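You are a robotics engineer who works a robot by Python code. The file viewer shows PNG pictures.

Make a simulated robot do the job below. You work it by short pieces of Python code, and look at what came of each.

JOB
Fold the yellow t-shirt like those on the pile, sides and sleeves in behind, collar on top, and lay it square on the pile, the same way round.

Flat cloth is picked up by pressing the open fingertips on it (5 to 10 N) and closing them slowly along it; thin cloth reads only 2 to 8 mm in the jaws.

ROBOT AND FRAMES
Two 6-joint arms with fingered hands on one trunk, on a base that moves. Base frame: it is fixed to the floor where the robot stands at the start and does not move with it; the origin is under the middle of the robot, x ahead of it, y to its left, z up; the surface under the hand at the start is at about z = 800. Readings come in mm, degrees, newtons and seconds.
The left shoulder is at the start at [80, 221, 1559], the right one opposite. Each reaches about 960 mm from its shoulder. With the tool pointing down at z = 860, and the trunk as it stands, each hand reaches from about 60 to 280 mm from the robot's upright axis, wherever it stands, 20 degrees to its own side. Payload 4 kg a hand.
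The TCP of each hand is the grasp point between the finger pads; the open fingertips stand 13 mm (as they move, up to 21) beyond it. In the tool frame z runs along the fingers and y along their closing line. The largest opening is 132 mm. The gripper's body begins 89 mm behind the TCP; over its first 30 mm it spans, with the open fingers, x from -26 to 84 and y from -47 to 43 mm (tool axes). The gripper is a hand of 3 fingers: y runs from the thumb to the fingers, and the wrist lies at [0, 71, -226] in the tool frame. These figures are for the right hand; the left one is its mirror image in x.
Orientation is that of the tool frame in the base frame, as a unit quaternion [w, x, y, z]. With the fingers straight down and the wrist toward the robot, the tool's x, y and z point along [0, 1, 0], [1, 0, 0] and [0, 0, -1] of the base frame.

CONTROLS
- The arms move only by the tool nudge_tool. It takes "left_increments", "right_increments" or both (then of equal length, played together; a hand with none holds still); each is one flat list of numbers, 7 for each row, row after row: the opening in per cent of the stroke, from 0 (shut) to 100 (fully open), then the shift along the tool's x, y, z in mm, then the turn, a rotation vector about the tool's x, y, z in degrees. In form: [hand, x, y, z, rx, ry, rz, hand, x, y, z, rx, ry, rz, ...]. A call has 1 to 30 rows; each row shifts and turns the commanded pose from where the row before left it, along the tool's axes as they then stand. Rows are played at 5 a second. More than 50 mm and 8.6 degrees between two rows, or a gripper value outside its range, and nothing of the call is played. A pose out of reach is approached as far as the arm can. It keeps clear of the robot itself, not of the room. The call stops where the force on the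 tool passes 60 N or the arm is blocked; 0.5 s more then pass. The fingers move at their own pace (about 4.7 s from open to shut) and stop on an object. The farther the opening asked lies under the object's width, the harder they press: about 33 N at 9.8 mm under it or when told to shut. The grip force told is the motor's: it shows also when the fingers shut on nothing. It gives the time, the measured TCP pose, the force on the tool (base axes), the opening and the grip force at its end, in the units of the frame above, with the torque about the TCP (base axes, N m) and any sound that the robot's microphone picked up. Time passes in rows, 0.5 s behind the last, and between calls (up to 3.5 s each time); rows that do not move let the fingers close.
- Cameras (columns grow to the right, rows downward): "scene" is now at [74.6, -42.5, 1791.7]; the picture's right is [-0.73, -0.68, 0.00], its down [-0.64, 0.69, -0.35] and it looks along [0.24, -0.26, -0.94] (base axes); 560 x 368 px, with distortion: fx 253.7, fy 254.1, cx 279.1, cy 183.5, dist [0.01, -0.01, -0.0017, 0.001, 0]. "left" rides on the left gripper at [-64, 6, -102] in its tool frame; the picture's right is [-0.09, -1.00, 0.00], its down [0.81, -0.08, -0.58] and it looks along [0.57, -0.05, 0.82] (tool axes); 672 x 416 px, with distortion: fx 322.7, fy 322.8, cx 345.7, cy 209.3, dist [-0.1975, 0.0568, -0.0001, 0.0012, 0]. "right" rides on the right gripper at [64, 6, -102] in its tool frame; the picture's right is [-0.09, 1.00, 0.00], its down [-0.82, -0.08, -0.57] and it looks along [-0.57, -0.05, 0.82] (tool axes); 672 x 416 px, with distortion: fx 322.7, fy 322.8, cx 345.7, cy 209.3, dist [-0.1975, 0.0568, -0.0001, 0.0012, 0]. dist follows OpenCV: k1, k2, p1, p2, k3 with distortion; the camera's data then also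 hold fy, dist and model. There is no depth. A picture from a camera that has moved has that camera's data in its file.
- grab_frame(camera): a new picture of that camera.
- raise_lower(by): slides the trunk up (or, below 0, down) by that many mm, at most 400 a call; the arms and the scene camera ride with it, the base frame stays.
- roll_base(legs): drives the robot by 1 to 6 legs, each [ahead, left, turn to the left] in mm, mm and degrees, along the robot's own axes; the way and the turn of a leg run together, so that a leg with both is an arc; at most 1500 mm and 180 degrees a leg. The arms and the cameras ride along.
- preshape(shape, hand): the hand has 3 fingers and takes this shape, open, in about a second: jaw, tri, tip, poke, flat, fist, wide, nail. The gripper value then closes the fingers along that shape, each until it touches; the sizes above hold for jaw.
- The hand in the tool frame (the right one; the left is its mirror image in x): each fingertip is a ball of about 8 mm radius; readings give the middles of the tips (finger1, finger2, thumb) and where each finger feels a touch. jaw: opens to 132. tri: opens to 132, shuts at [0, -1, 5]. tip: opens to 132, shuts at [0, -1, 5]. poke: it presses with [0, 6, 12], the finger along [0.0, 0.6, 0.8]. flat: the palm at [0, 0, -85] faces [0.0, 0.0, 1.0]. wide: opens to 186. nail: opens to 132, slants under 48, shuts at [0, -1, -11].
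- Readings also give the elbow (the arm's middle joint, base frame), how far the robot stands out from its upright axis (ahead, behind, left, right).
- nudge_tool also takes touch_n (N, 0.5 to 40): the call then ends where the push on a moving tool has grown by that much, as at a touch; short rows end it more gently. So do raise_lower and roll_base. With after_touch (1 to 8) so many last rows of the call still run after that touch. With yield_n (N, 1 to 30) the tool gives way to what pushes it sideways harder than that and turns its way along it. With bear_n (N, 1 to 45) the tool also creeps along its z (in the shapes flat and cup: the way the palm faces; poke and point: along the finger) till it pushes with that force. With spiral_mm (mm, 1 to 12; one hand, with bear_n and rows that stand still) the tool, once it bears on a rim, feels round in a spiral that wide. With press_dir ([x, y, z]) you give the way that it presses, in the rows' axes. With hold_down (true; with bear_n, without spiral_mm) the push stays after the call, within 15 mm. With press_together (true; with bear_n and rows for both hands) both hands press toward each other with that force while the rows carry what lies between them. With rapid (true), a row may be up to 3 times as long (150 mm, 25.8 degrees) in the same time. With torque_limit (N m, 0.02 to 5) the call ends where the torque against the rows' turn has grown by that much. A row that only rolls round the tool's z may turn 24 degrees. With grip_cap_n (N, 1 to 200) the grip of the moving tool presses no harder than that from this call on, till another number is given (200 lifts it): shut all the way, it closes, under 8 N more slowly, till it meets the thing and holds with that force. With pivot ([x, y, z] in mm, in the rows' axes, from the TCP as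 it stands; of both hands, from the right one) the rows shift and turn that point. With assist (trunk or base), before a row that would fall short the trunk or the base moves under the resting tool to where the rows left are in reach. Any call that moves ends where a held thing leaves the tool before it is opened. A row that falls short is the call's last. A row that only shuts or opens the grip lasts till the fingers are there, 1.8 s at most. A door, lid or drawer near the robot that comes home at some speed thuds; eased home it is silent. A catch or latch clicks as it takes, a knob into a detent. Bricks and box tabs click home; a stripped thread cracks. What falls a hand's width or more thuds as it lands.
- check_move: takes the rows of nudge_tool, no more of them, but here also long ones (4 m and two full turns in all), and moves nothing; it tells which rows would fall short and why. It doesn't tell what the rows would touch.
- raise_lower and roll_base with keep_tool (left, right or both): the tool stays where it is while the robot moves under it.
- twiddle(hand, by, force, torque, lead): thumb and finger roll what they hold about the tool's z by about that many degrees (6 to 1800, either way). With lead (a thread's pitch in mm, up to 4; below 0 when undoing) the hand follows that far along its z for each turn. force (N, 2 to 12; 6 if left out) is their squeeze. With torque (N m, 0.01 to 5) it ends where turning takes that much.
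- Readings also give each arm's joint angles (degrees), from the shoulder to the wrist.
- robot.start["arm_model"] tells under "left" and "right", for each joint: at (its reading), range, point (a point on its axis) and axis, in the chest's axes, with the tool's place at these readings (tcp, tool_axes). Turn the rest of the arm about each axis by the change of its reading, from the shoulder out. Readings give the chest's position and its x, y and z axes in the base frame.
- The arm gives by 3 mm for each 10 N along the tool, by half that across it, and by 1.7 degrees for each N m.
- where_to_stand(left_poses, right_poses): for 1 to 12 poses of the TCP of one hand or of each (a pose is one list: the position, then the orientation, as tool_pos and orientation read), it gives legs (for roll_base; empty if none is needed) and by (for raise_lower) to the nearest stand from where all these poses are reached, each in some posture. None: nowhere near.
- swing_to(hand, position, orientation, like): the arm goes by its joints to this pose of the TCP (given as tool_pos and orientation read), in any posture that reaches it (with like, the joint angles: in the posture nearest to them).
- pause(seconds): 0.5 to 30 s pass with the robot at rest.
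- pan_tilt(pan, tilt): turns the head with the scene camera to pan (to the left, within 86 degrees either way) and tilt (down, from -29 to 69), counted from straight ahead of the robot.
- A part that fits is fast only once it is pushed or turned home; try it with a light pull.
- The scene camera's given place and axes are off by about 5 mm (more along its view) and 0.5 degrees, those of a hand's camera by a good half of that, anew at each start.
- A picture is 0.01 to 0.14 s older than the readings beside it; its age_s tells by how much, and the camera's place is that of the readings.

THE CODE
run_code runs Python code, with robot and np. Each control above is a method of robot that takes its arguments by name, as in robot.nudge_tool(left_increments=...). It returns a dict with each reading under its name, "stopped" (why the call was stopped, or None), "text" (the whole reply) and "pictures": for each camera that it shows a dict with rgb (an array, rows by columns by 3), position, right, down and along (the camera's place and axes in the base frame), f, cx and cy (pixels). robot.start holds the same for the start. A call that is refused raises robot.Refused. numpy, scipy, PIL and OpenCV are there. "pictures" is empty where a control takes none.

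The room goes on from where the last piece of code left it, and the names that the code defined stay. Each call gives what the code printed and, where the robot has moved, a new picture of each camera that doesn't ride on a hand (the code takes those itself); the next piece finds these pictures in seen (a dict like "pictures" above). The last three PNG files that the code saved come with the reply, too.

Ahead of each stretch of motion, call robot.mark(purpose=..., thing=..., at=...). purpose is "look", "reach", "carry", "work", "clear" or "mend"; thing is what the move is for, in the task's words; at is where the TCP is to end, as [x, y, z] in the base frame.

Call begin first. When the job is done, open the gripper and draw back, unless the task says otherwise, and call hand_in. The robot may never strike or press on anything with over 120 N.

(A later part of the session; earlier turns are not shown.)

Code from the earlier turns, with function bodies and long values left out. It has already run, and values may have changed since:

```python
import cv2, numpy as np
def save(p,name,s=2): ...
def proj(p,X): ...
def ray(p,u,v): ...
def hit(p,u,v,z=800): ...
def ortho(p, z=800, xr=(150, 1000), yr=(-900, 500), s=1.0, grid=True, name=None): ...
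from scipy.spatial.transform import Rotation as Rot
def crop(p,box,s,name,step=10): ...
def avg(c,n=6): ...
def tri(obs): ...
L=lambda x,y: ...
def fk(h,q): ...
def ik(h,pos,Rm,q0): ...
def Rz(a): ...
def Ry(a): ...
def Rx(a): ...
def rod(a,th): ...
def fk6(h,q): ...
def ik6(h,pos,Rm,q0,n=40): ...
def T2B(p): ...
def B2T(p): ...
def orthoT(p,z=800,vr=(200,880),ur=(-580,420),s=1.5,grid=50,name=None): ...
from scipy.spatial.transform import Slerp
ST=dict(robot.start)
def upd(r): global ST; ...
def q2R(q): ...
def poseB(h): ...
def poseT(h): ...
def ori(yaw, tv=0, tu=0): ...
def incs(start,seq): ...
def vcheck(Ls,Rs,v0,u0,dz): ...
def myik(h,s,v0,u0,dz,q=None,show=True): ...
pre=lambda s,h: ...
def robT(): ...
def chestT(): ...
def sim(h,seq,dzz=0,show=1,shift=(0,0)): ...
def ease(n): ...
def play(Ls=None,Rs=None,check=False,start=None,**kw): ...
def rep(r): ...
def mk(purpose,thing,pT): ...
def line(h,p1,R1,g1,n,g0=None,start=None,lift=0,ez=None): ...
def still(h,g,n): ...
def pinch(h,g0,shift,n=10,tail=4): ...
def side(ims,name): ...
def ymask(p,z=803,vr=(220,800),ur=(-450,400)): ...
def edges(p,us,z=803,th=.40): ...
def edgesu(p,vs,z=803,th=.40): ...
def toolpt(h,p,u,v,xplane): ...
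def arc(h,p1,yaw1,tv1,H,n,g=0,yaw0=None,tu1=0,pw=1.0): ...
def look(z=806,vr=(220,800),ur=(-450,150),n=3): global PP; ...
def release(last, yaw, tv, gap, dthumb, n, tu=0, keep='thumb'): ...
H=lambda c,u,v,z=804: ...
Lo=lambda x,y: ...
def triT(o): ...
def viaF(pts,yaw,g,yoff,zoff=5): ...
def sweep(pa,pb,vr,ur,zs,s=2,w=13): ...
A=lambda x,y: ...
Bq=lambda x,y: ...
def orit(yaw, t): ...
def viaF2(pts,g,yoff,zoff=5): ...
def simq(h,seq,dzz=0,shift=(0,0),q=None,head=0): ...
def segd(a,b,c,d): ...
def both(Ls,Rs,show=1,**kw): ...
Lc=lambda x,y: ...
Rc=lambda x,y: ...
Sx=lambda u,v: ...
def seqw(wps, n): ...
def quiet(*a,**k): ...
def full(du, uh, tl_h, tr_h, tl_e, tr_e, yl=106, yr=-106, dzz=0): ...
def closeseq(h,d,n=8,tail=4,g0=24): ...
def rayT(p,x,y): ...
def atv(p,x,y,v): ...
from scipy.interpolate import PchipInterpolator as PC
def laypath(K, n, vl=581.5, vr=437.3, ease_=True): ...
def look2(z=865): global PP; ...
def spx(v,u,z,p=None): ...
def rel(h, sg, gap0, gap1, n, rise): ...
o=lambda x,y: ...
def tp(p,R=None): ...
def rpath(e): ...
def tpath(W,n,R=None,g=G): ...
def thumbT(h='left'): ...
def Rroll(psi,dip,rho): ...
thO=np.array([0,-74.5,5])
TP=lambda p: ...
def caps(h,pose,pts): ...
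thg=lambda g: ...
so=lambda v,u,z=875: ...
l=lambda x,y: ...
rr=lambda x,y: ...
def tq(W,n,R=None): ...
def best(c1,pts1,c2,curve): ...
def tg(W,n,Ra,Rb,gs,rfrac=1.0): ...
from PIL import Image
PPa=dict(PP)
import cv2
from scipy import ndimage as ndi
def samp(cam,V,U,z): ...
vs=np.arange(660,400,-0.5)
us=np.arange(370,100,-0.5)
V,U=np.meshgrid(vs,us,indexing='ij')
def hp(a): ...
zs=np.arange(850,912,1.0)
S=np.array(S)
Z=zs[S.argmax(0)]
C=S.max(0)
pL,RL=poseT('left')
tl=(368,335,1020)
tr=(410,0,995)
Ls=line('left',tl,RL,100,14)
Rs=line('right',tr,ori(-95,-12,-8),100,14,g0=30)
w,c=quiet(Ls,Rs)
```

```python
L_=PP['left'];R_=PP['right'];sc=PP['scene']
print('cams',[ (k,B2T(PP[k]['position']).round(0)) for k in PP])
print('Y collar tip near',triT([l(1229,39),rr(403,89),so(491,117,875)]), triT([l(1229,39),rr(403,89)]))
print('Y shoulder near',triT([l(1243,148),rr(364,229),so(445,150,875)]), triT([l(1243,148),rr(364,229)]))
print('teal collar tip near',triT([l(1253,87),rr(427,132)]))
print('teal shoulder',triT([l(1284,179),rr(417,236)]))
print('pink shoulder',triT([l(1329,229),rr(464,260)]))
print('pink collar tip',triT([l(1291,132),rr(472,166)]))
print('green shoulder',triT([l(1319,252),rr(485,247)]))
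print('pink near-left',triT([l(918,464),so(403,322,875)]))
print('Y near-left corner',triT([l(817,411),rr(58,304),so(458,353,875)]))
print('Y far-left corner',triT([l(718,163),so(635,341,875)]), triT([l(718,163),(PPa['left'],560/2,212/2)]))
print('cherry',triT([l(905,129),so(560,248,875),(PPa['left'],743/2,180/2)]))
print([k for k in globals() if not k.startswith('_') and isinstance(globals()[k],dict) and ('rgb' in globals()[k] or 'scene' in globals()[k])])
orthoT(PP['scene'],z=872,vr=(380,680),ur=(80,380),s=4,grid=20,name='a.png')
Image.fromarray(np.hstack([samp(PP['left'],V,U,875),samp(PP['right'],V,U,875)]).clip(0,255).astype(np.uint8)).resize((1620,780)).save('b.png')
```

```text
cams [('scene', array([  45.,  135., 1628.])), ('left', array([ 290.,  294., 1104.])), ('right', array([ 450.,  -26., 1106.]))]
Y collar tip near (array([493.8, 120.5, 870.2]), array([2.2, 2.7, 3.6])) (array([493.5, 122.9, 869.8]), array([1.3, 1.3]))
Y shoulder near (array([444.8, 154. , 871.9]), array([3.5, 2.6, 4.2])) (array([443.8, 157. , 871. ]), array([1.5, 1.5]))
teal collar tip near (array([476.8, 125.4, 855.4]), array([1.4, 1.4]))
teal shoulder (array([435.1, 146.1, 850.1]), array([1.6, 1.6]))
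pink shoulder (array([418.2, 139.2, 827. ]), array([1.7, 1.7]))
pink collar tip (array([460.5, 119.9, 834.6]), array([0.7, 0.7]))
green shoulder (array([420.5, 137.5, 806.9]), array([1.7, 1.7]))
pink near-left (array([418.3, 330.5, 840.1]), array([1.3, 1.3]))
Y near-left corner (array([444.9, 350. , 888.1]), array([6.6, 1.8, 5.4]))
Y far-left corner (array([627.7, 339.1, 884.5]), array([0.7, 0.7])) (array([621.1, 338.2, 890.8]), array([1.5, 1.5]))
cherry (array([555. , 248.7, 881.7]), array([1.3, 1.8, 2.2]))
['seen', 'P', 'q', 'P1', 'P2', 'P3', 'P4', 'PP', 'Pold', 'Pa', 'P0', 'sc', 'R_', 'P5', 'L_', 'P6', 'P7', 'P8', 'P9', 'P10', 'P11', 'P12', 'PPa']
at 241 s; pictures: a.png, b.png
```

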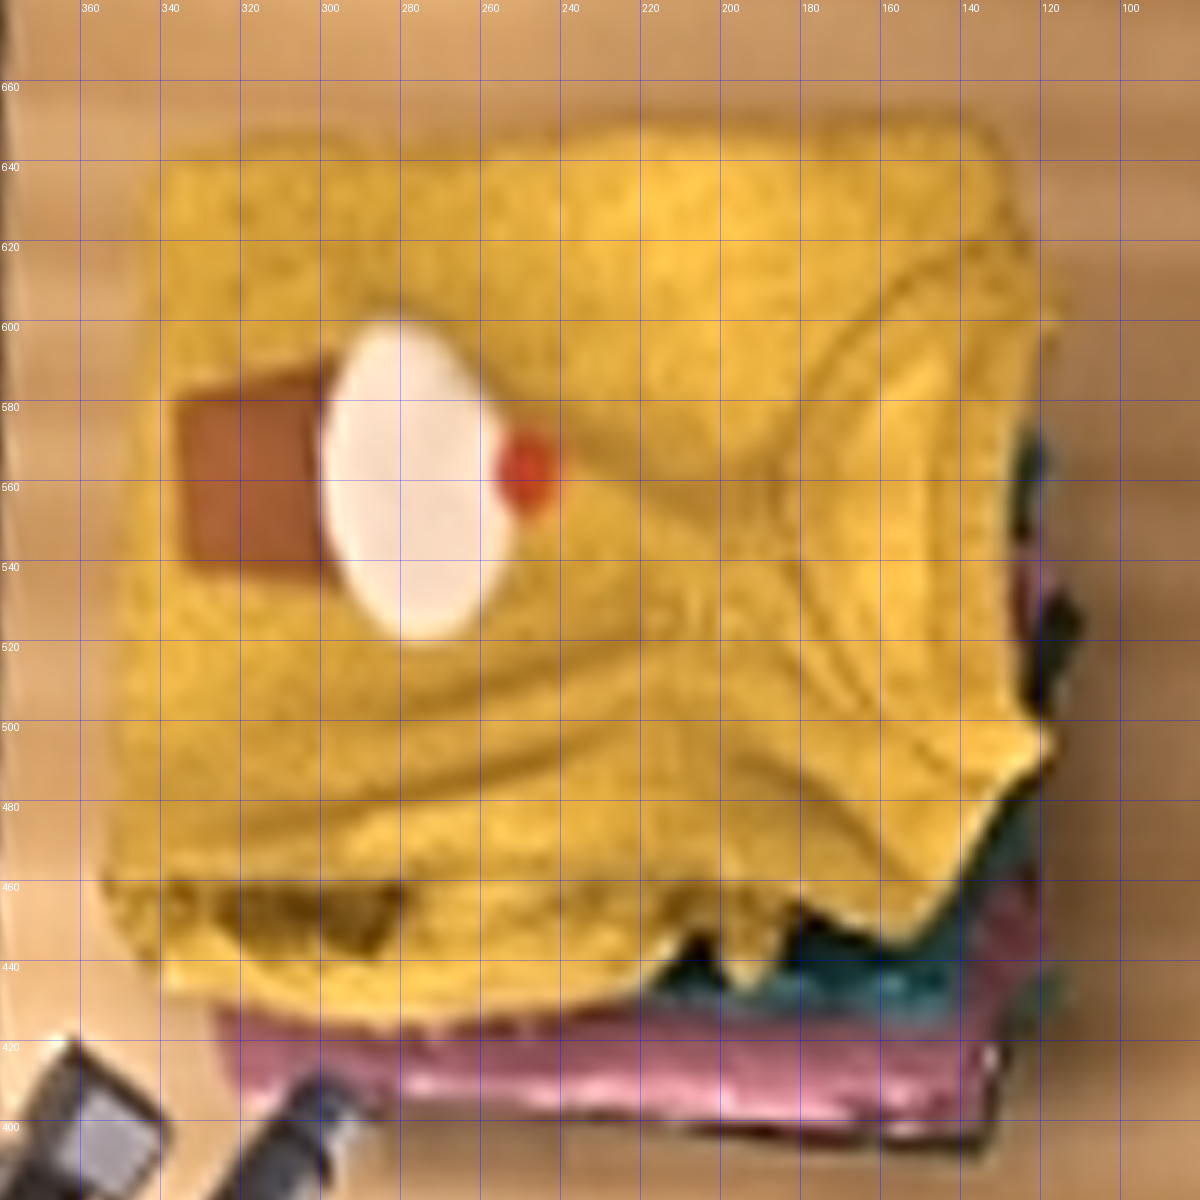

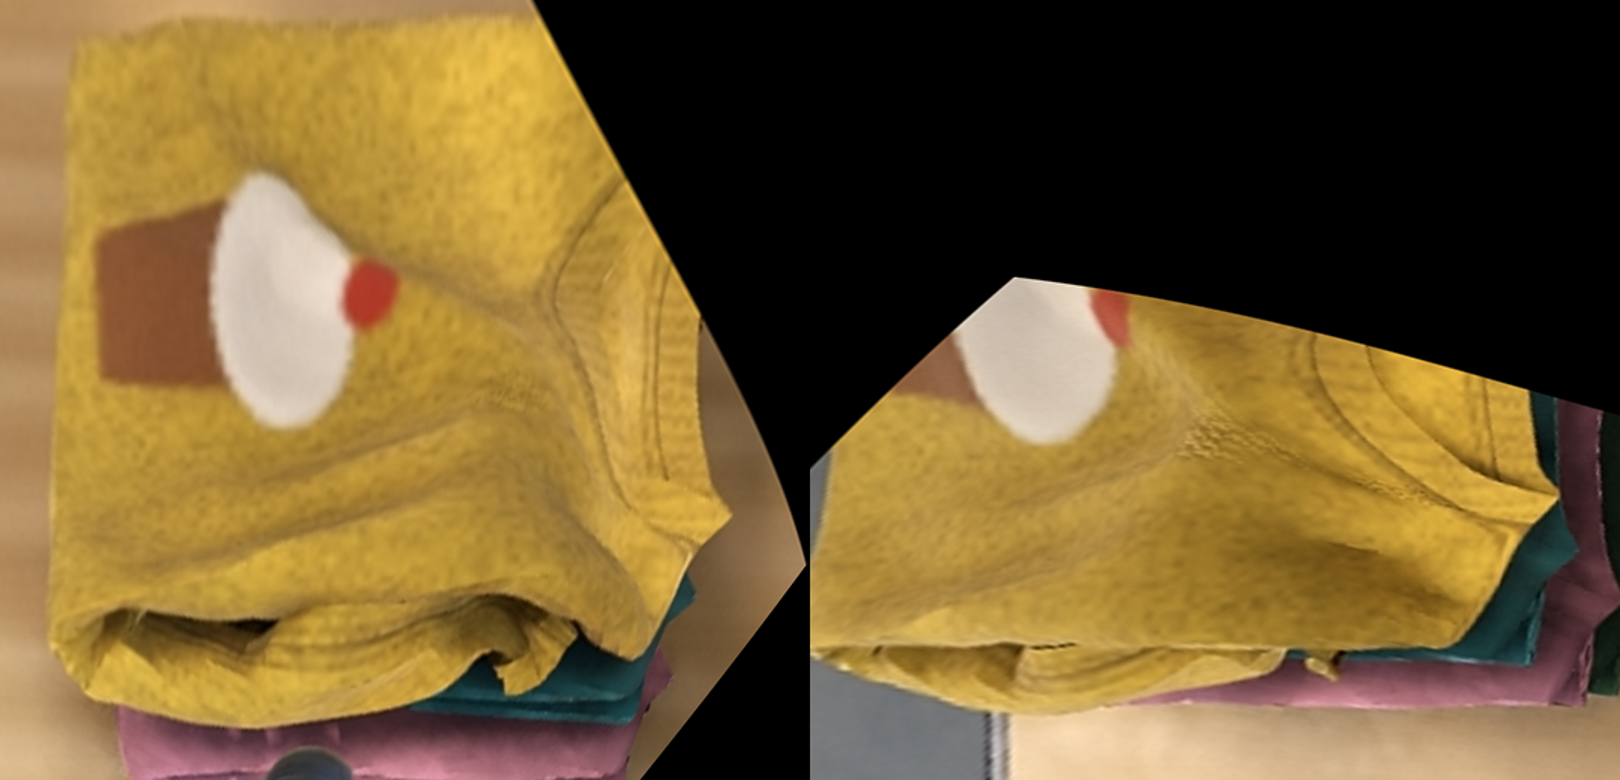

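```python
def boxd(P,lo,hi):
    d=np.maximum(np.maximum(lo-P,P-hi),0); return np.linalg.norm(d,axis=-1)
def digs(p,R,g):
    yt=8+g*0.66; yk=37+38*(g/100)**0.8; w=lambda x:p+R@np.array(x,float); d={}
    for nm,x,s in (('f1',12,1),('f2',-12,1),('th',0,-1)):
        d[nm+'d']=(w([x,s*yt,5]),w([x,s*yk,-43]),10); d[nm+'p']=(w([x,s*yk,-43]),w([x,s*28,-92]),14)
    return d
Ylo=np.array([425,117,860.]); Yhi=np.array([648,352,895.])
ss=np.linspace(0,1,12)[:,None]
def evalpose(h,dg,R,g,tip):
    yt=8+g*0.66; loc={'th':[0,-yt,5],'f1':[12,yt,5],'f2':[-12,yt,5]}[dg]
    p=np.array(tip,float)-R@np.array(loc); D=digs(p,R,g); lift=0; clr=1e9
    for k,(a,b,r_) in D.items():
        P=a+(b-a)*ss
        if P[:,2].min()-r_<812: return None
        own=(k==dg+'d') or (dg!='th' and k in('f1d','f2d'))
        if own:
            m=(P[:,0]-r_<648)&(P[:,1]>105)&(P[:,1]<362)
            if (P[:,0][P[:,2]<869]<tip[0]-1).any(): return None
            if m.any(): lift=max(lift,(P[m,2]+np.sqrt(np.clip(r_**2-np.clip(P[m,0]-648,0,None)**2,0,None))).max()-860)
        else: clr=min(clr,boxd(P,Ylo,Yhi).min()-r_)
    return p,lift,clr
rng=np.random.default_rng(0); cands=[]
Rsmp=Rot.random(40000,random_state=1).as_matrix()
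Rsmp=[R for R in Rsmp if R[2,2]<-0.15 and R[0,2]<0.1]
for R in Rsmp:
    for dg in ('th','f1','f2'):
        g=rng.choice([40,70,100]); e=evalpose('x',dg,R,g,(630,240,847))
        if e and e[1]<14 and e[2]>10: cands.append((dg,R,g,*e))
print(len(cands))
c0,A0=chestT(); A0=Rz(robT()[2]); out=[]
for h in ('left','right'):
    sh=c0+A0@np.array([74,221 if h=='left' else -219,0]); sx=1 if h=='right' else -1
    ds=[]
    for k,(dg,R,g,p,lift,clr) in enumerate(cands):
        wr=p+R@np.array([0,71,-226]); ds.append(np.linalg.norm(wr-sh))
    ds=np.array(ds); print(h,sh.round(0),np.sort(ds)[:10].round(0))
    for k in np.argsort(ds)[:400]:
        dg,R,g,p,lift,clr=cands[k]
        q,e,pts=simq(h,[(p,R,g)]*2)[-1]
        if e<1: out.append((h,dg,g,round(lift,1),round(clr),q.round(0),R[:,2].round(2),R[:,1].round(2),p.round(0),k))
print(len(out))
for o in sorted(out,key=lambda o:o[3])[:25]: print(o)
```

```text
535
left [  20.  356. 1385.] [753. 766. 766. 767. 773. 775. 778. 779. 783. 785.]
right [  20.  -84. 1385.] [805. 812. 813. 817. 818. 824. 828. 832. 837. 838.]
0
at 241 s; pictures: none, as the robot has not moved
```

```python
def Rth(psi,dip,rho): return Rroll(psi,dip,rho)
res=[]
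tip=(630,248,847)
for psi in range(-180,-100,10):
  for dip in range(25,61,5):
    for rho in range(-40,41,10):
      R=Rroll(psi,dip,rho)
      for g in (55,70,85,100):
        e=evalpose('x','th',R,g,tip)
        if not e or e[1]>16 or e[2]<8: continue
        p=e[0]; wr=p+R@np.array([0,71,-226]); res.append((psi,dip,rho,g,e[1],e[2],p,wr))
print(len(res))
for dz in (0,-80,-160):
    sh=np.array([20,356,1385+dz]); o=[]
    for psi,dip,rho,g,lift,clr,p,wr in res:
        d=np.linalg.norm(wr-sh)
        if d>745: continue
        R=Rroll(psi,dip,rho)
        q,e,pts=simq('left',[(p,R,g)]*3,dzz=dz,q=np.array([0,45,35,10,-90,140.]))[-1]
        if e<0.5 and q[2]>10 and abs(q[4])<112 and abs(q[5])<168: o.append((round(lift,1),psi,dip,rho,g,round(clr),round(d),q.round(0)))
    print(dz,len(o))
    for x in sorted(o,key=lambda x:x[0])[:8]: print('  ',x)
```

```text
311
0 0
-80 0
-160 0
at 241 s; pictures: none, as the robot has not moved
```

```python
print(sorted([(round(np.linalg.norm(wr-np.array([20,356,1385-160]))),psi,dip,rho,g,round(l_,1),round(c_)) for psi,dip,rho,g,l_,c_,p,wr in res])[:15])
for psi,dip,rho,g in [(-180,50,0,70),(-160,50,0,70),(-150,50,-20,70),(-140,45,-20,70),(-160,55,-10,70)]:
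    R=Rroll(psi,dip,rho); e=evalpose('x','th',R,g,tip); 
    p=np.array(tip)-R@np.array([0,-(8+.66*g),5])
    for dz in (0,-160):
        print(psi,dip,rho,g,None if e is None else np.round(e[1:],1),dz,[(x[0].round(0),round(x[1])) for x in [simq('left',[(p,R,g)]*3,dzz=dz,q=np.array([0,45,35,10,-90,s*140.]))[-1] for s in (1,-1)]])
```

```text
[(685, -160, 45, -20, 70, np.float64(10.6), 8), (687, -150, 40, -30, 70, np.float64(8.9), 8), (689, -160, 45, -10, 70, np.float64(10.4), 8), (696, -170, 45, -20, 70, np.float64(10.2), 10), (697, -170, 45, -10, 70, np.float64(10.0), 10), (702, -170, 45, 0, 70, np.float64(10.0), 9), (703, -180, 45, -10, 70, np.float64(10.0), 10), (705, -180, 45, 0, 70, np.float64(9.8), 10), (705, -160, 40, -30, 70, np.float64(8.3), 9), (705, -160, 40, -20, 70, np.float64(8.0), 10), (706, -180, 45, -20, 70, np.float64(10.3), 9), (706, -150, 35, -30, 70, np.float64(6.4), 10), (709, -160, 40, -10, 70, np.float64(7.9), 10), (710, -180, 45, 10, 70, np.float64(10.0), 10), (710, -170, 40, -20, 85, np.float64(10.5), 8)]
-180 50 0 70 [12.7  7.6] 0 [(array([ -9.,  58.,  19.,  -0., -77., 172.]), 67), (array([  -9.,   59.,   17.,   -0.,  -76., -171.]), 5)]
-180 50 0 70 [12.7  7.6] -160 [(array([  -9.,   57.,   48.,   -0., -105.,  172.]), 66), (array([  -9.,   56.,   50.,   -0., -106., -171.]), 0)]
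-160 50 0 70 [14.   5.2] 0 [(array([ -8.,  55.,  26.,  -0., -80., 172.]), 138), (array([  -8.,   61.,   12.,   -0.,  -73., -152.]), 1)]
-160 50 0 70 [14.   5.2] -160 [(array([  -8.,   59.,   44.,   -0., -103.,  172.]), 137), (array([  -8.,   54.,   53.,   -0., -107., -152.]), 0)]
-150 50 -20 70 [14.8  3.1] 0 [(array([ -4.,  50.,  34.,  12., -78., 172.]), 94), (array([  -4.,   47.,   39.,   12.,  -81., -163.]), 0)]
-150 50 -20 70 [14.8  3.1] -160 [(array([  -4.,   51.,   58.,   12., -104.,  172.]), 114), (array([  -4.,   49.,   63.,   12., -106., -158.]), 0)]
-140 45 -20 70 [13.4  2. ] 0 [(array([ -2.,  66.,   2.,  15., -63., 172.]), 114), (array([  -2.,   49.,   35.,   14.,  -81., -155.]), 0)]
-140 45 -20 70 [13.4  2. ] -160 [(array([  -2.,   54.,   52.,   14., -102.,  172.]), 149), (array([  -2.,   49.,   61.,   14., -106., -148.]), 0)]
-160 55 -10 70 [17.5  2. ] 0 [(array([ -7.,  49.,  38.,   4., -80., 172.]), 102), (array([  -7.,   46.,   43.,    4.,  -82., -161.]), 0)]
-160 55 -10 70 [17.5  2. ] -160 [(array([  -7.,   51.,   61.,    4., -104.,  172.]), 108), (array([  -7.,   49.,   64.,    4., -106., -160.]), 0)]
at 241 s; pictures: none, as the robot has not moved
```

```python
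def search(h,tip,dzs,shift=(0,0),psis=range(-180,180,10),seeds=(1,-1),top=5):
    res=[]
    for psi in psis:
      if abs(psi)<120: continue
      for dip in (30,35,40,43,46,50):
        for rho in range(-40,41,10):
          R=Rroll(psi,dip,rho)
          for g in (60,70,80,90):
            e=evalpose('x','th',R,g,tip)
            if not e or e[1]>14 or e[2]<7: continue
            res.append((psi,dip,rho,g,e[1],e[2],e[0],e[0]+R@np.array([0,71,-226])))
    for dz in dzs:
        sh=np.array([20+shift[0],(356 if h=='left' else -84)+shift[1],1385+dz]); o=[]
        for psi,dip,rho,g,lift,clr,p,wr in res:
            d=np.linalg.norm(wr-sh)
            if d>750: continue
            R=Rroll(psi,dip,rho)
            for s in seeds:
                q,e,pts=simq(h,[(p,R,g)]*2,dzz=dz,shift=shift,q=np.array([0,50,40,0,-90,s*160.]))[-1]
                if e<0.5 and q[2]>8 and abs(q[4])<112 and abs(q[5])<170: o.append((round(lift,1),psi,dip,rho,g,round(clr),round(d),q.round(0)))
        print(h,dz,shift,len(o))
        for x in sorted(o,key=lambda x:x[0])[:top]: print('  ',x)
search('left',(630,248,847),(0,-80))
search('right',(630,228,847),(0,-80,-160),seeds=(1,))
```

```text
left 0 (0, 0) 0
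left -80 (0, 0) 19
   (np.float64(5.2), -140, 35, -20, 60, 7, 719, array([   0.,   60.,   22.,   20.,  -87., -156.]))
   (np.float64(6.8), -150, 40, -20, 60, 7, 717, array([  -2.,   60.,   25.,   17.,  -88., -164.]))
   (np.float64(7.4), -160, 43, -10, 60, 9, 722, array([  -5.,   67.,   12.,    9.,  -83., -164.]))
   (np.float64(8.3), -150, 43, -10, 60, 8, 712, array([  -4.,   57.,   31.,    9.,  -91., -153.]))
   (np.float64(8.4), -150, 43, 0, 60, 7, 722, array([  -5.,   66.,   14.,    4.,  -86., -145.]))
right 0 (0, 0) 0
right -80 (0, 0) 0
right -160 (0, 0) 0
at 241 s; pictures: none, as the robot has not moved
```

```python
print('counter far corner',triT([l(648,155),(sc,218,118)]), 'near corner',triT([l(880,776),rr(212,461)]))
RLe=Rroll(-32,22,45); RRe=ori(-92,-10,-9)
def tpath(h,W,R1,n):
    p0,R0_=poseT(h); W=np.array([p0+R0_@thO]+list(W),float)
    s=np.r_[0,np.cumsum(np.linalg.norm(np.diff(W,axis=0),axis=1))]; f=PC(s/s[-1],W); sl=Slerp([0,1],Rot.from_matrix([R0_,R1])); o=[]
    for e in ease(n):
        e=min(1,max(0,e)); R=sl(min(1,e*1.15)).as_matrix(); o.append((f(e)-R@thO,R,100))
    return o
def room(h,seq):
    a=simq(h,seq); res=[]
    for pose,x in zip(seq,a):
        C=caps(h,pose,x[2]); dp=(1e9,''); dz=(1e9,'')
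        for k,(p_,q_,r_) in C.items():
            P=p_+(q_-p_)*ss
            d=min(boxd(P,np.array([424,118,860.]),np.array([646,352,897.])).min(),boxd(P,np.array([417,118,801.]),np.array([622,340,860.])).min())-r_
            dp=min(dp,(round(d,1),k)); dz=min(dz,(round(P[:,2].min()-r_),k))
        res.append((dp,dz))
    return res
Ls=tpath('left',[(435,350,950),(500,376,895),(526,364,850)],RLe,18)
Rs=tpath('right',[(490,88,920),(526,100,855)],RRe,18)
print(both(Ls,Rs,show=3))
for a,b in zip(room('left',Ls),room('right',Rs)): print(a,b)
```

```text
counter far corner (array([861. , 412.3, 791.6]), array([4.1, 4.1])) near corner (array([308.7, 414.3, 800.5]), array([1.8, 1.8]))
0 [ 374.  340. 1020.] [ 13. -31. 145.  35. -85.  20.] 0 | [   3.    3.  126.   52. -107.  113.] 0 clear 203 thd/thd umin -164
3 [ 400.  361. 1018.] [ 20. -24. 141.  40. -93.  14.] 0 | [   2.    4.  122.   51. -105.  111.] 0 clear 219 thd/thd umin -162
6 [ 443.  387. 1007.] [  26.  -13.  131.   45. -102.    6.] 0 | [   2.    6.  115.   50. -101.  107.] 0 clear 240 thd/thd umin -158
9 [497. 408. 983.] [  28.   -1.  115.   47. -106.   -4.] 0 | [  1.   9. 105.  49. -97. 102.] 0 clear 257 thd/thd umin -153
12 [541. 414. 943.] [  27.    7.   98.   47. -106.  -15.] 0 | [  0.  11.  96.  49. -93.  97.] 0 clear 261 thd/thd umin -147
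15 [560. 406. 914.] [  26.   10.   90.   46. -103.  -20.] 0 | [ -0.  12.  90.  49. -90.  94.] 0 clear 250 thd/thd umin -143
17 [567. 401. 901.] [  25.   11.   87.   45. -100.  -21.] 0 | [ -1.  13.  88.  49. -89.  93.] 0 clear 243 thd/thd umin -141
(np.float64(0.18675786960000695), np.float64(203.14148665869968))
((np.float64(87.1), 'thd'), (958, 'thd')) ((np.float64(99.6), 'thd'), (961, 'fore'))
((np.float64(82.8), 'thd'), (958, 'thd')) ((np.float64(95.6), 'thd'), (958, 'f2d'))
((np.float64(77.6), 'thd'), (957, 'thd')) ((np.float64(90.9), 'thd'), (953, 'f2d'))
((np.float64(71.4), 'thd'), (956, 'thd')) ((np.float64(85.1), 'thd'), (947, 'f2d'))
((np.float64(64.2), 'thd'), (954, 'thd')) ((np.float64(78.0), 'thd'), (940, 'f2d'))
((np.float64(56.4), 'thd'), (950, 'thd')) ((np.float64(69.6), 'thd'), (931, 'f2d'))
((np.float64(49.1), 'thd'), (946, 'thd')) ((np.float64(59.9), 'thd'), (921, 'f2d'))
((np.float64(43.4), 'thd'), (940, 'thd')) ((np.float64(49.5), 'thd'), (910, 'f2d'))
((np.float64(36.2), 'thd'), (933, 'thd')) ((np.float64(38.8), 'thd'), (898, 'f2d'))
((np.float64(26.6), 'thd'), (921, 'thd')) ((np.float64(28.8), 'thd'), (885, 'f2d'))
((np.float64(18.1), 'thd'), (908, 'thd')) ((np.float64(20.6), 'thd'), (873, 'f2d'))
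((np.float64(13.7), 'thd'), (894, 'thd')) ((np.float64(15.7), 'thd'), (862, 'f2d'))
((np.float64(13.2), 'thd'), (882, 'thd')) ((np.float64(13.7), 'thd'), (852, 'f2d'))
((np.float64(11.9), 'thd'), (871, 'thd')) ((np.float64(12.0), 'thd'), (842, 'f2d'))
((np.float64(9.5), 'thd'), (861, 'thd')) ((np.float64(10.6), 'thd'), (835, 'f2d'))
((np.float64(6.8), 'thd'), (853, 'thd')) ((np.float64(9.4), 'thd'), (828, 'f2d'))
((np.float64(4.4), 'thd'), (846, 'thd')) ((np.float64(8.4), 'thd'), (823, 'f2d'))
((np.float64(4.6), 'thd'), (839, 'thd')) ((np.float64(7.5), 'thd'), (818, 'f2d'))
at 241 s; pictures: none, as the robot has not moved
```

```python
mk('mend','pile',Ls[-1][0])
r=play(Ls,Rs)
print(thumbT('left'),thumbT('right'))
look2(860)
```

```text
t 242.1 stopped: None
left [ 371.6  338.6 1020.2] F [-0.5 -1.7 -1.4] gap 132.0 grip 0.0 tips [[-12.0, 74.4, 5.2], [12.3, 74.2, 6.6], [0.5, -75.4, 4.1]] q [12.5, -32.4, 0.0, 146.1, 34.9, -83.8, 20.6]
right [4.141e+02 9.000e-01 9.919e+02] F [-1.4  0.6  0.6] gap 131.5 grip 0.0 tips [[11.9, 73.6, 5.4], [-11.7, 74.3, 5.0], [-0.3, -74.9, 4.4]] q [2.6, 2.0, 0.0, 127.6, 51.4, -106.6, 113.9]
  > left hand out of reach, approached as far as the arm can: row 1 (row 1: the arm would meet the robot's body; short by 3.0 mm and 0.0 degrees)
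  > left joints allow a turn about the tool's z of: [0.0, 0.0]
  > right joints allow a turn about the tool's z of: [60.0, -10.0]
[355.06597647 285.6279076  968.99529287] [419.3540466   75.38034535 999.21997581]
at 242 s; pictures: scene, a.png, b.png, c.png
```

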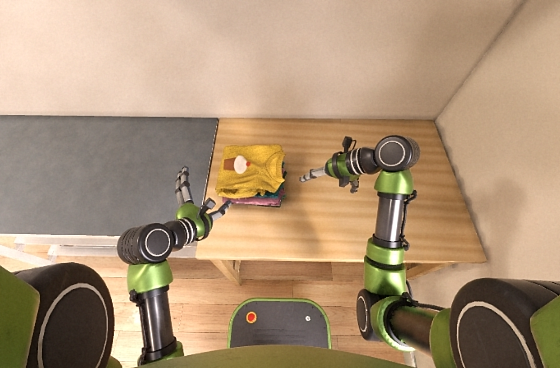

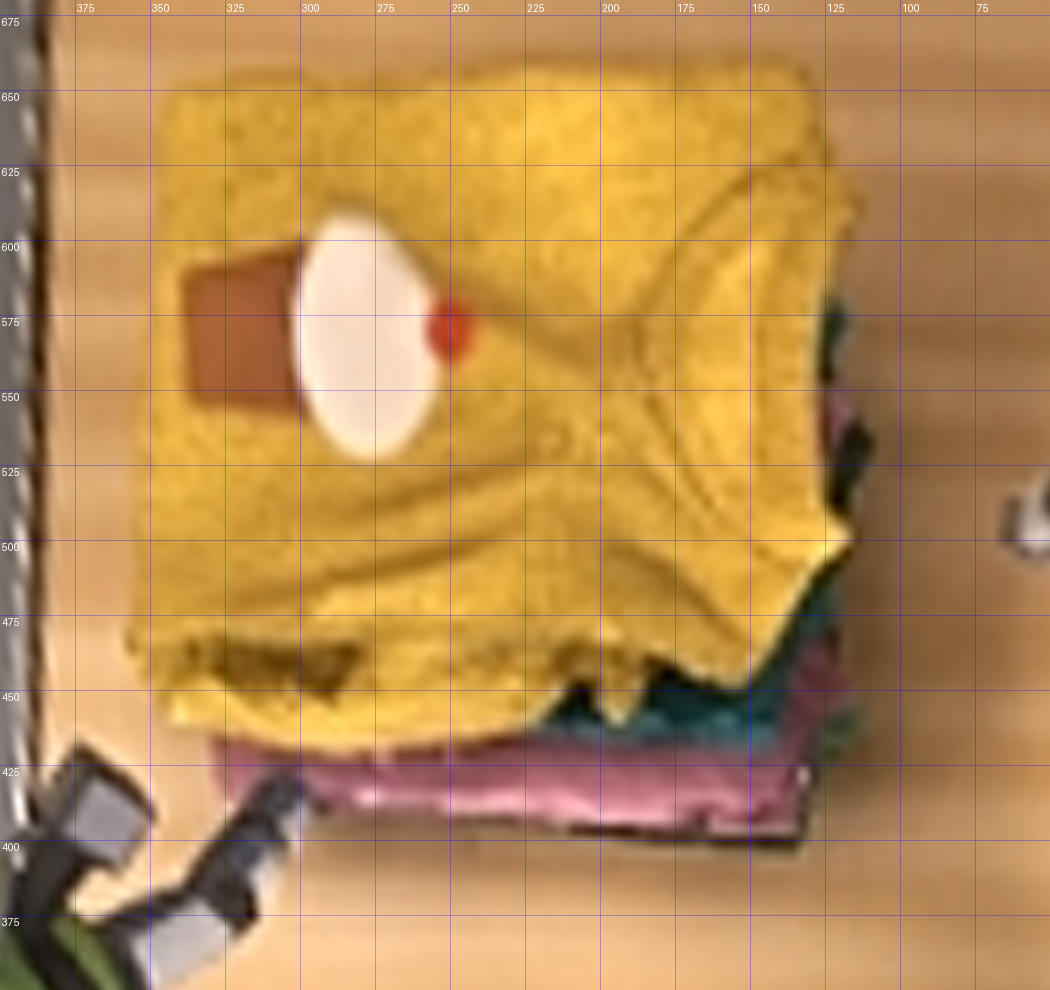

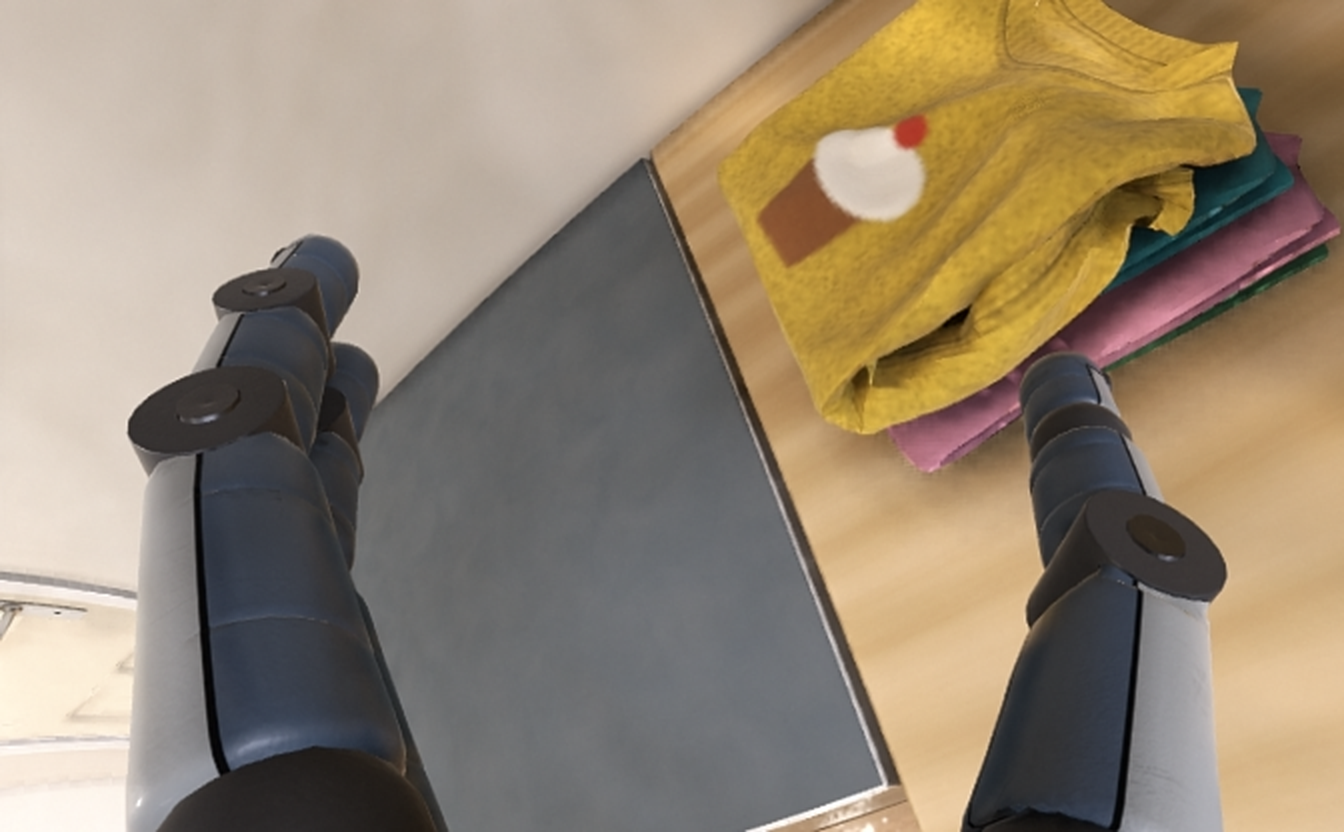

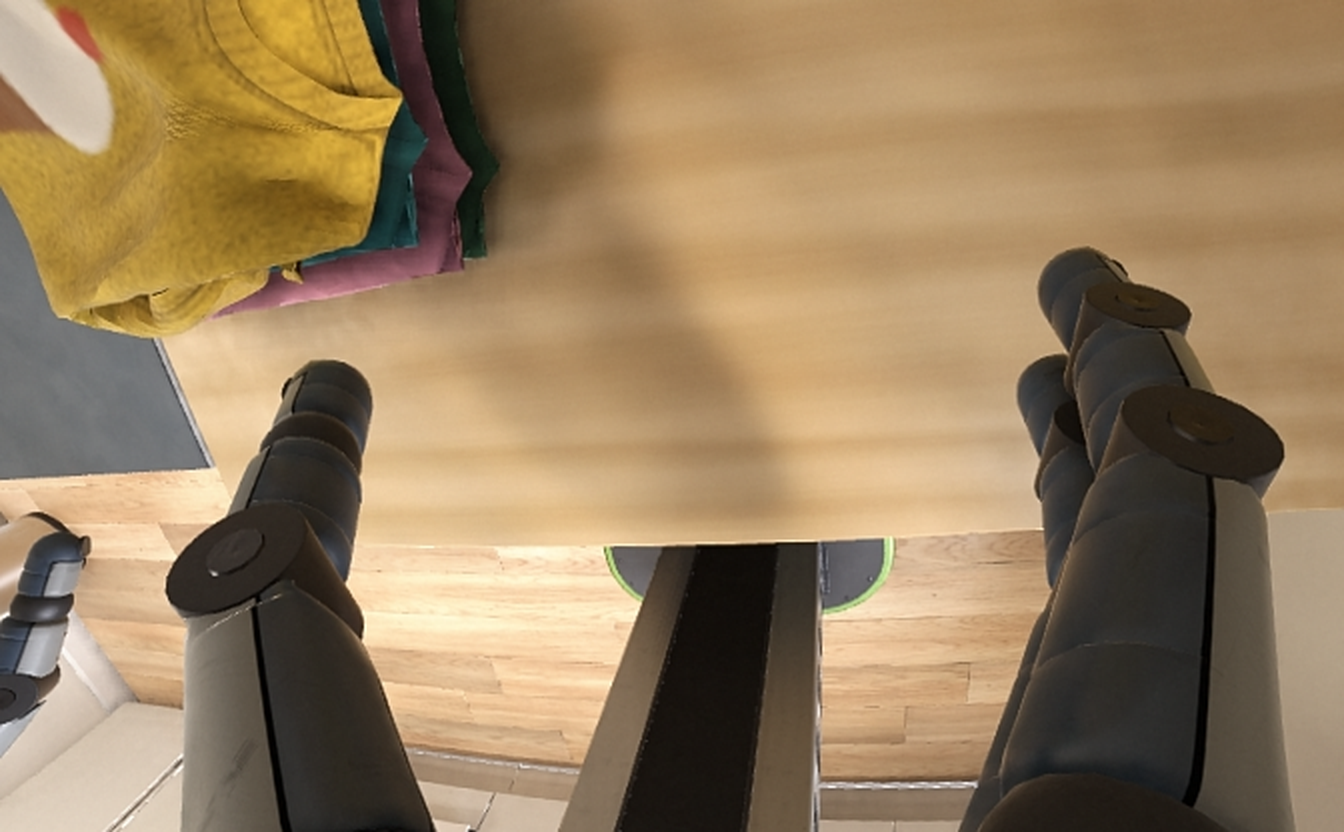

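```python
def tpath(h,W,R1,n,r0=0.0,r1=0.87):
    p0,R0_=poseT(h); W=np.array([p0+R0_@thO]+list(W),float)
    s=np.r_[0,np.cumsum(np.linalg.norm(np.diff(W,axis=0),axis=1))]; f=PC(s/s[-1],W); sl=Slerp([0,1],Rot.from_matrix([R0_,R1])); o=[]
    for e in ease(n):
        e=min(1,max(0,e)); x=np.clip((e-r0)/(r1-r0),0,1); R=sl(x*x*(3-2*x)).as_matrix(); o.append((f(e)-R@thO,R,100))
    return o
RLe=Rroll(-30,22,45)
Ls=tpath('left',[(410,300,958),(468,352,932),(508,374,890),(526,364,850)],RLe,18,r0=0.15,r1=0.95)
Rs=tpath('right',[(490,88,920),(526,100,855)],RRe,18)
print(both(Ls,Rs,show=3))
print([a[0][0] for a in room('left',Ls)])
r=play(Ls,Rs,check=True)
```

```text
0 [ 379.  339. 1019.] [ 12. -30. 145.  34. -84.  22.] 0 | [   2.    3.  126.   51. -106.  113.] 0 clear 200 thd/thd umin -162
3 [ 407.  346. 1014.] [ 12. -25. 141.  34. -85.  22.] 0 | [   2.    4.  122.   50. -104.  111.] 0 clear 200 thd/thd umin -160
6 [ 449.  366. 1002.] [ 17. -17. 133.  39. -91.  16.] 0 | [   1.    6.  114.   50. -101.  107.] 0 clear 213 thd/thd umin -157
9 [501. 400. 981.] [  25.   -3.  117.   46. -102.    0.] 0 | [  1.   9. 104.  49. -97. 101.] 0 clear 246 thd/thd umin -153
12 [544. 414. 944.] [  27.    7.   99.   46. -104.  -13.] 0 | [  0.  11.  96.  49. -93.  97.] 0 clear 259 thd/thd umin -148
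15 [560. 408. 915.] [  25.    9.   91.   46. -101.  -18.] 0 | [ -0.  12.  90.  49. -90.  94.] 0 clear 250 thd/thd umin -143
17 [565. 402. 901.] [ 25.  10.  88.  45. -99. -19.] 0 | [ -1.  13.  88.  49. -89.  93.] 0 clear 243 thd/thd umin -141
(np.float64(0.17600119602819567), np.float64(199.27722497187546))
[np.float64(82.8), np.float64(76.8), np.float64(70.1), np.float64(62.8), np.float64(55.4), np.float64(48.7), np.float64(43.6), np.float64(37.8), np.float64(30.8), np.float64(22.3), np.float64(13.7), np.float64(9.8), np.float64(11.1), np.float64(10.8), np.float64(9.2), np.float64(6.9), np.float64(4.5), np.float64(4.6)]
every row is in reach
left fingertips at the last pose, as now bent (base frame): [[701.0, 252.0, 956.0], [709.0, 268.0, 940.0], [601.0, 215.0, 851.0]]
right fingertips at the last pose, as now bent (base frame): [[507.0, -186.0, 834.0], [484.0, -179.0, 830.0], [534.0, -40.0, 856.0]]
at 242 s; pictures: scene
```

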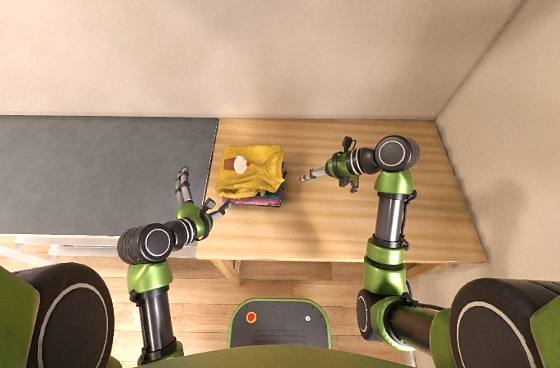

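```python
mk('mend','pile',Ls[-1][0])
r=play(Ls,Rs)
print(thumbT('left'),thumbT('right'))
look2(860)
```

```text
t 246.2 stopped: None
left [565.2 402.8 900.9] F [-0.6 -2.8  0.5] gap 132.0 grip 0.2 tips [[-12.0, 74.4, 5.2], [12.3, 74.2, 6.6], [0.5, -75.4, 4.1]] q [24.7, 8.9, 0.0, 89.7, 45.1, -99.4, -19.4]
right [525.1  26.1 848.7] F [-0.9 -0.1  0.4] gap 131.5 grip 0.0 tips [[11.9, 73.6, 5.4], [-11.7, 74.3, 5.0], [-0.3, -74.9, 4.4]] q [-0.8, 12.2, 0.0, 89.5, 48.5, -89.4, 93.1]
  > left joints allow a turn about the tool's z of: [140.0, -190.0]
  > right joints allow a turn about the tool's z of: [70.0, -40.0]
[524.56878665 365.52397715 849.31370795] [525.72168856 100.78116596 855.90459747]
at 246 s; pictures: scene, a.png, b.png, c.png
```

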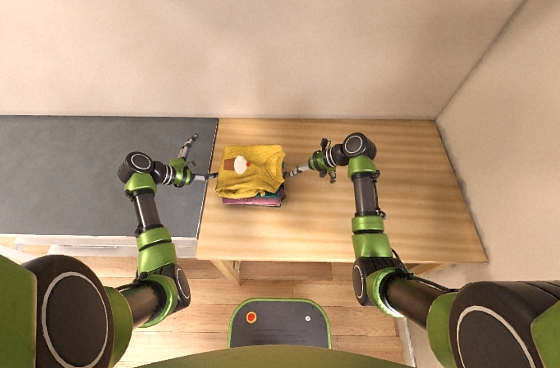

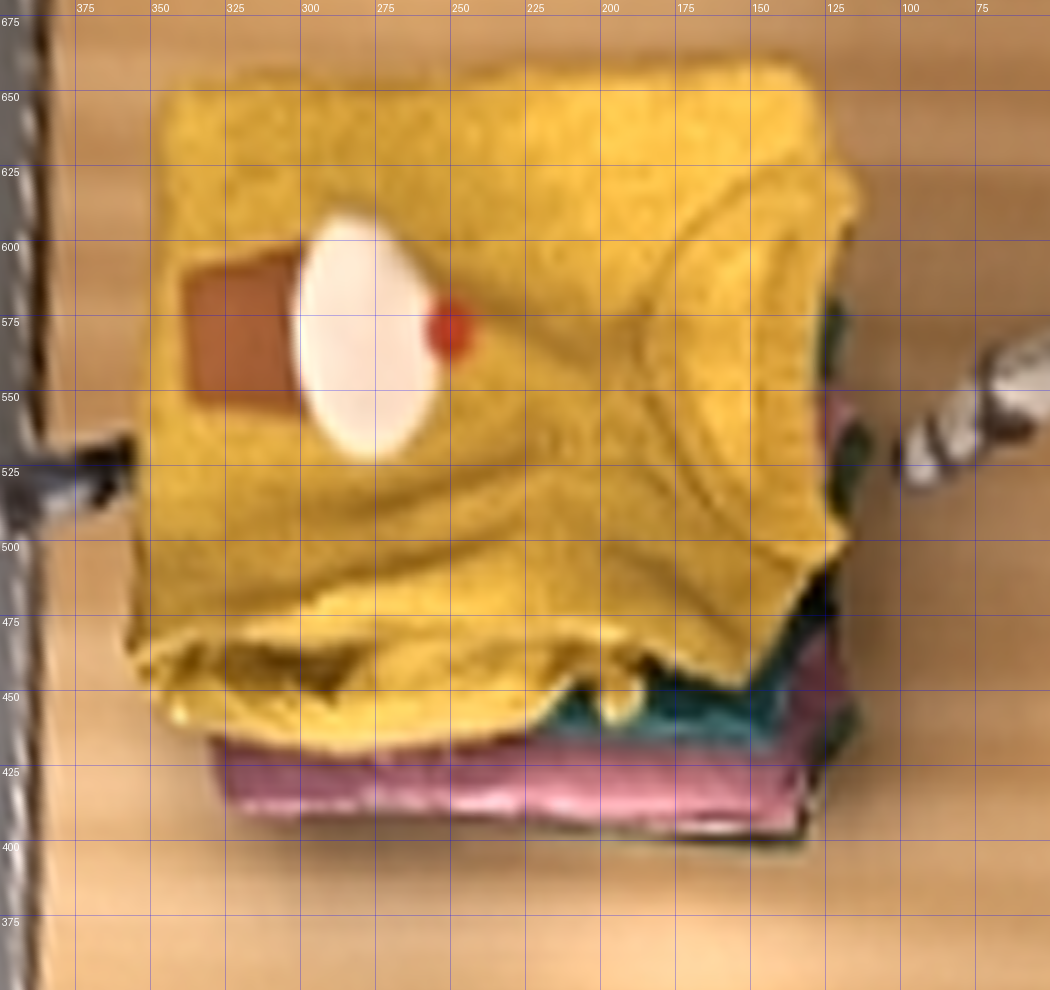

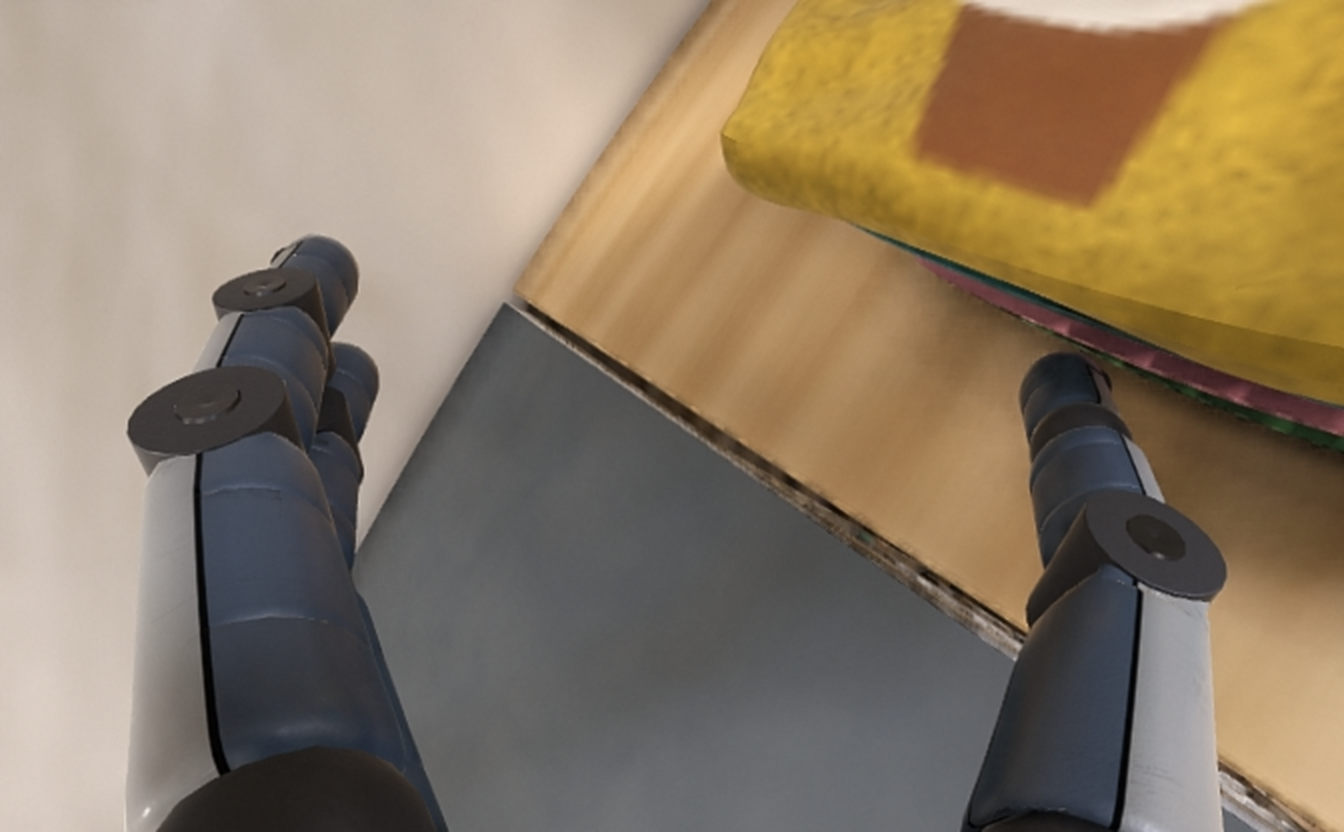

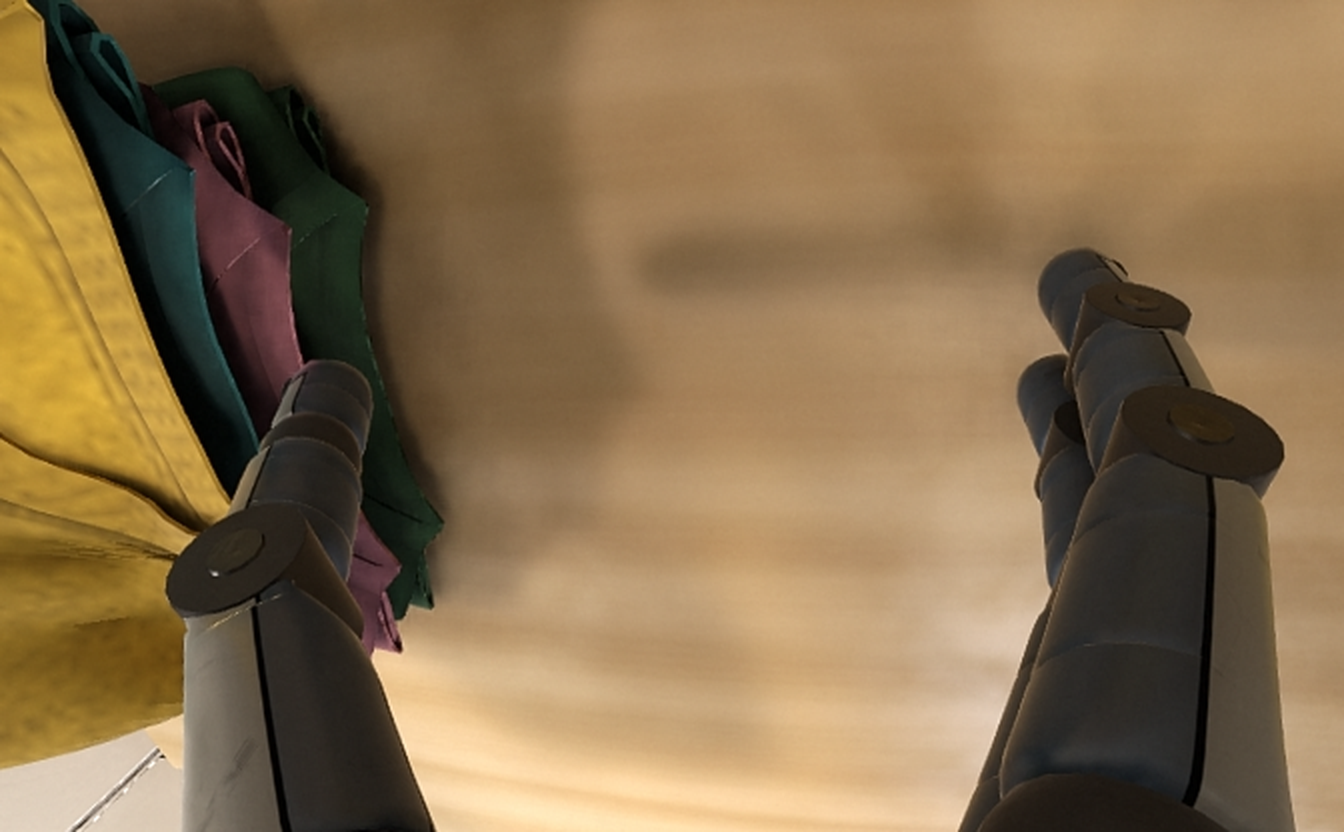

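```python
for nm,c,x,y,zs_ in [('teal fold','left',900,245,(846,851)),('teal fold','left',1000,293,(846,851)),('teal fold','left',1090,322,(846,851)),('pink fold','left',1000,305,(826,832)),('pink fold','left',1150,372,(826,832)),('pink fold','left',1330,430,(826,832)),
                     ('green fold','left',1250,420,(805,810)),('yellow fold','left',1100,322,(865,872)),('yellow fold','left',1300,390,(865,872)),
                     ('teal far tip','right',194,168,(855,)),('teal neck','right',212,330,(855,)),('teal neck','right',258,440,(855,)),('pink far tip','right',291,232,(835,)),('pink neck','right',300,350,(835,)),('pink near tip','right',401,568,(835,)),('green far tip','right',367,205,(815,)),('green near tip','right',443,524,(815,)),
                     ('Y collar','right',48,60,(868,)),('Y collar','right',140,330,(868,)),('Y collar','right',225,490,(868,))]:
    print(nm,[np.round(H(c,x,y,z),1) for z in zs_])
```

```text
teal fold [array([582.6, 338. , 846. ]), array([578.9, 340.5, 851. ])]
teal fold [array([549.2, 342.7, 846. ]), array([546.7, 344.9, 851. ])]
teal fold [array([526.3, 342.3, 846. ]), array([524.6, 344.6, 851. ])]
pink fold [array([557.6, 337.1, 826. ]), array([554.6, 339.6, 832. ])]
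pink fold [array([514.3, 340.2, 826. ]), array([512.9, 342.7, 832. ])]
pink fold [array([477.2, 338.4, 826. ]), array([477.2, 340.9, 832. ])]
green fold [array([492.2, 334.1, 805. ]), array([491.8, 336.1, 810. ])]
yellow fold [array([518. , 350.2, 865. ]), array([515.6, 353.4, 872. ])]
yellow fold [array([483.3, 349.9, 865. ]), array([483. , 353.1, 872. ])]
teal far tip [array([577.2, 122.4, 855. ])]
teal neck [array([543.3, 132.7, 855. ])]
teal neck [array([515.7, 130.9, 855. ])]
pink far tip [array([559.8, 120.4, 835. ])]
pink neck [array([530.8, 128.4, 835. ])]
pink near tip [array([463.8, 119.8, 835. ])]
green far tip [array([561.8, 112.3, 815. ])]
green near tip [array([465.8, 116. , 815. ])]
Y collar [array([596.7, 130.4, 868. ])]
Y collar [array([548.1, 137.9, 868. ])]
Y collar [array([509.7, 132. , 868. ])]
at 246 s; pictures: none, as the robot has not moved
```

```python
pL,RL=poseT('left'); pR,RR=poseT('right'); tL=thumbT('left'); tR=thumbT('right')
dL=np.array([528,352.5,850.])-tL
fl=[.25,.55,.8,.94,1]+[1]*15
Ls=[(pL+dL*f,RL,100) for f in fl]
us=[103,106,108.5,110.5,112]+list(112+1.2*np.arange(1,16))
Rs=[(pR+np.array([2*min(1,(i+1)/4),u-tR[1],-1.5*min(1,(i+1)/4)]),RR,100) for i,u in enumerate(us)]
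print(quiet(Ls,Rs)); F0=(np.array(ST['left_wrist_force']),np.array(ST['right_wrist_force']))
mk('mend','pile',Rs[10][0])
r=play(Ls,Rs,touch_n=5)
print(thumbT('left'),thumbT('right'),r.get('left_touch'),r.get('right_touch'))
look2(860)
```

```text
(np.float64(0.06654277402619532), np.float64(201.20345063972985))
t 248.7 stopped: stopped in row 10 (right hand): the force on the tool changed by as much as was asked; the commanded pose now lies on the row's line, as far along as the tool got
left [568.4 391.2 901.6] F [-1.  -0.8 -0.6] gap 131.0 grip 0.0 tips [[-12.0, 74.4, 5.2], [12.3, 74.2, 6.6], [0.5, -75.4, 4.1]] q [23.0, 8.7, 0.0, 90.4, 44.5, -98.7, -18.4]
right [526.8  39.8 846.6] F [-0.5 -1.9  0.2] gap 132.0 grip 0.2 tips [[11.9, 73.6, 5.4], [-11.7, 74.3, 5.0], [0.2, -77.1, 4.7]] q [-2.5, 12.5, 0.0, 88.8, 48.1, -87.9, 93.9]
  > left_touch: [-, -, [-5.4, -84.1, 8.5]]
  > right_touch: [-, -, [0.4, -85.9, 8.3]]
  > left joints allow a turn about the tool's z of: [140.0, -190.0]
  > right joints allow a turn about the tool's z of: [70.0, -50.0]
  > stopped in row 10 (right hand): the force on the tool changed by as much as was asked; the commanded pose now lies on the row's line, as far along as the tool got
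[527.50822652 354.76135972 849.62090004] [527.95998933 116.70092238 853.91476087] [None, None, [-5.4, -84.1, 8.5]] [None, None, [0.4, -85.9, 8.3]]
at 249 s; pictures: scene, a.png, b.png, c.png
```

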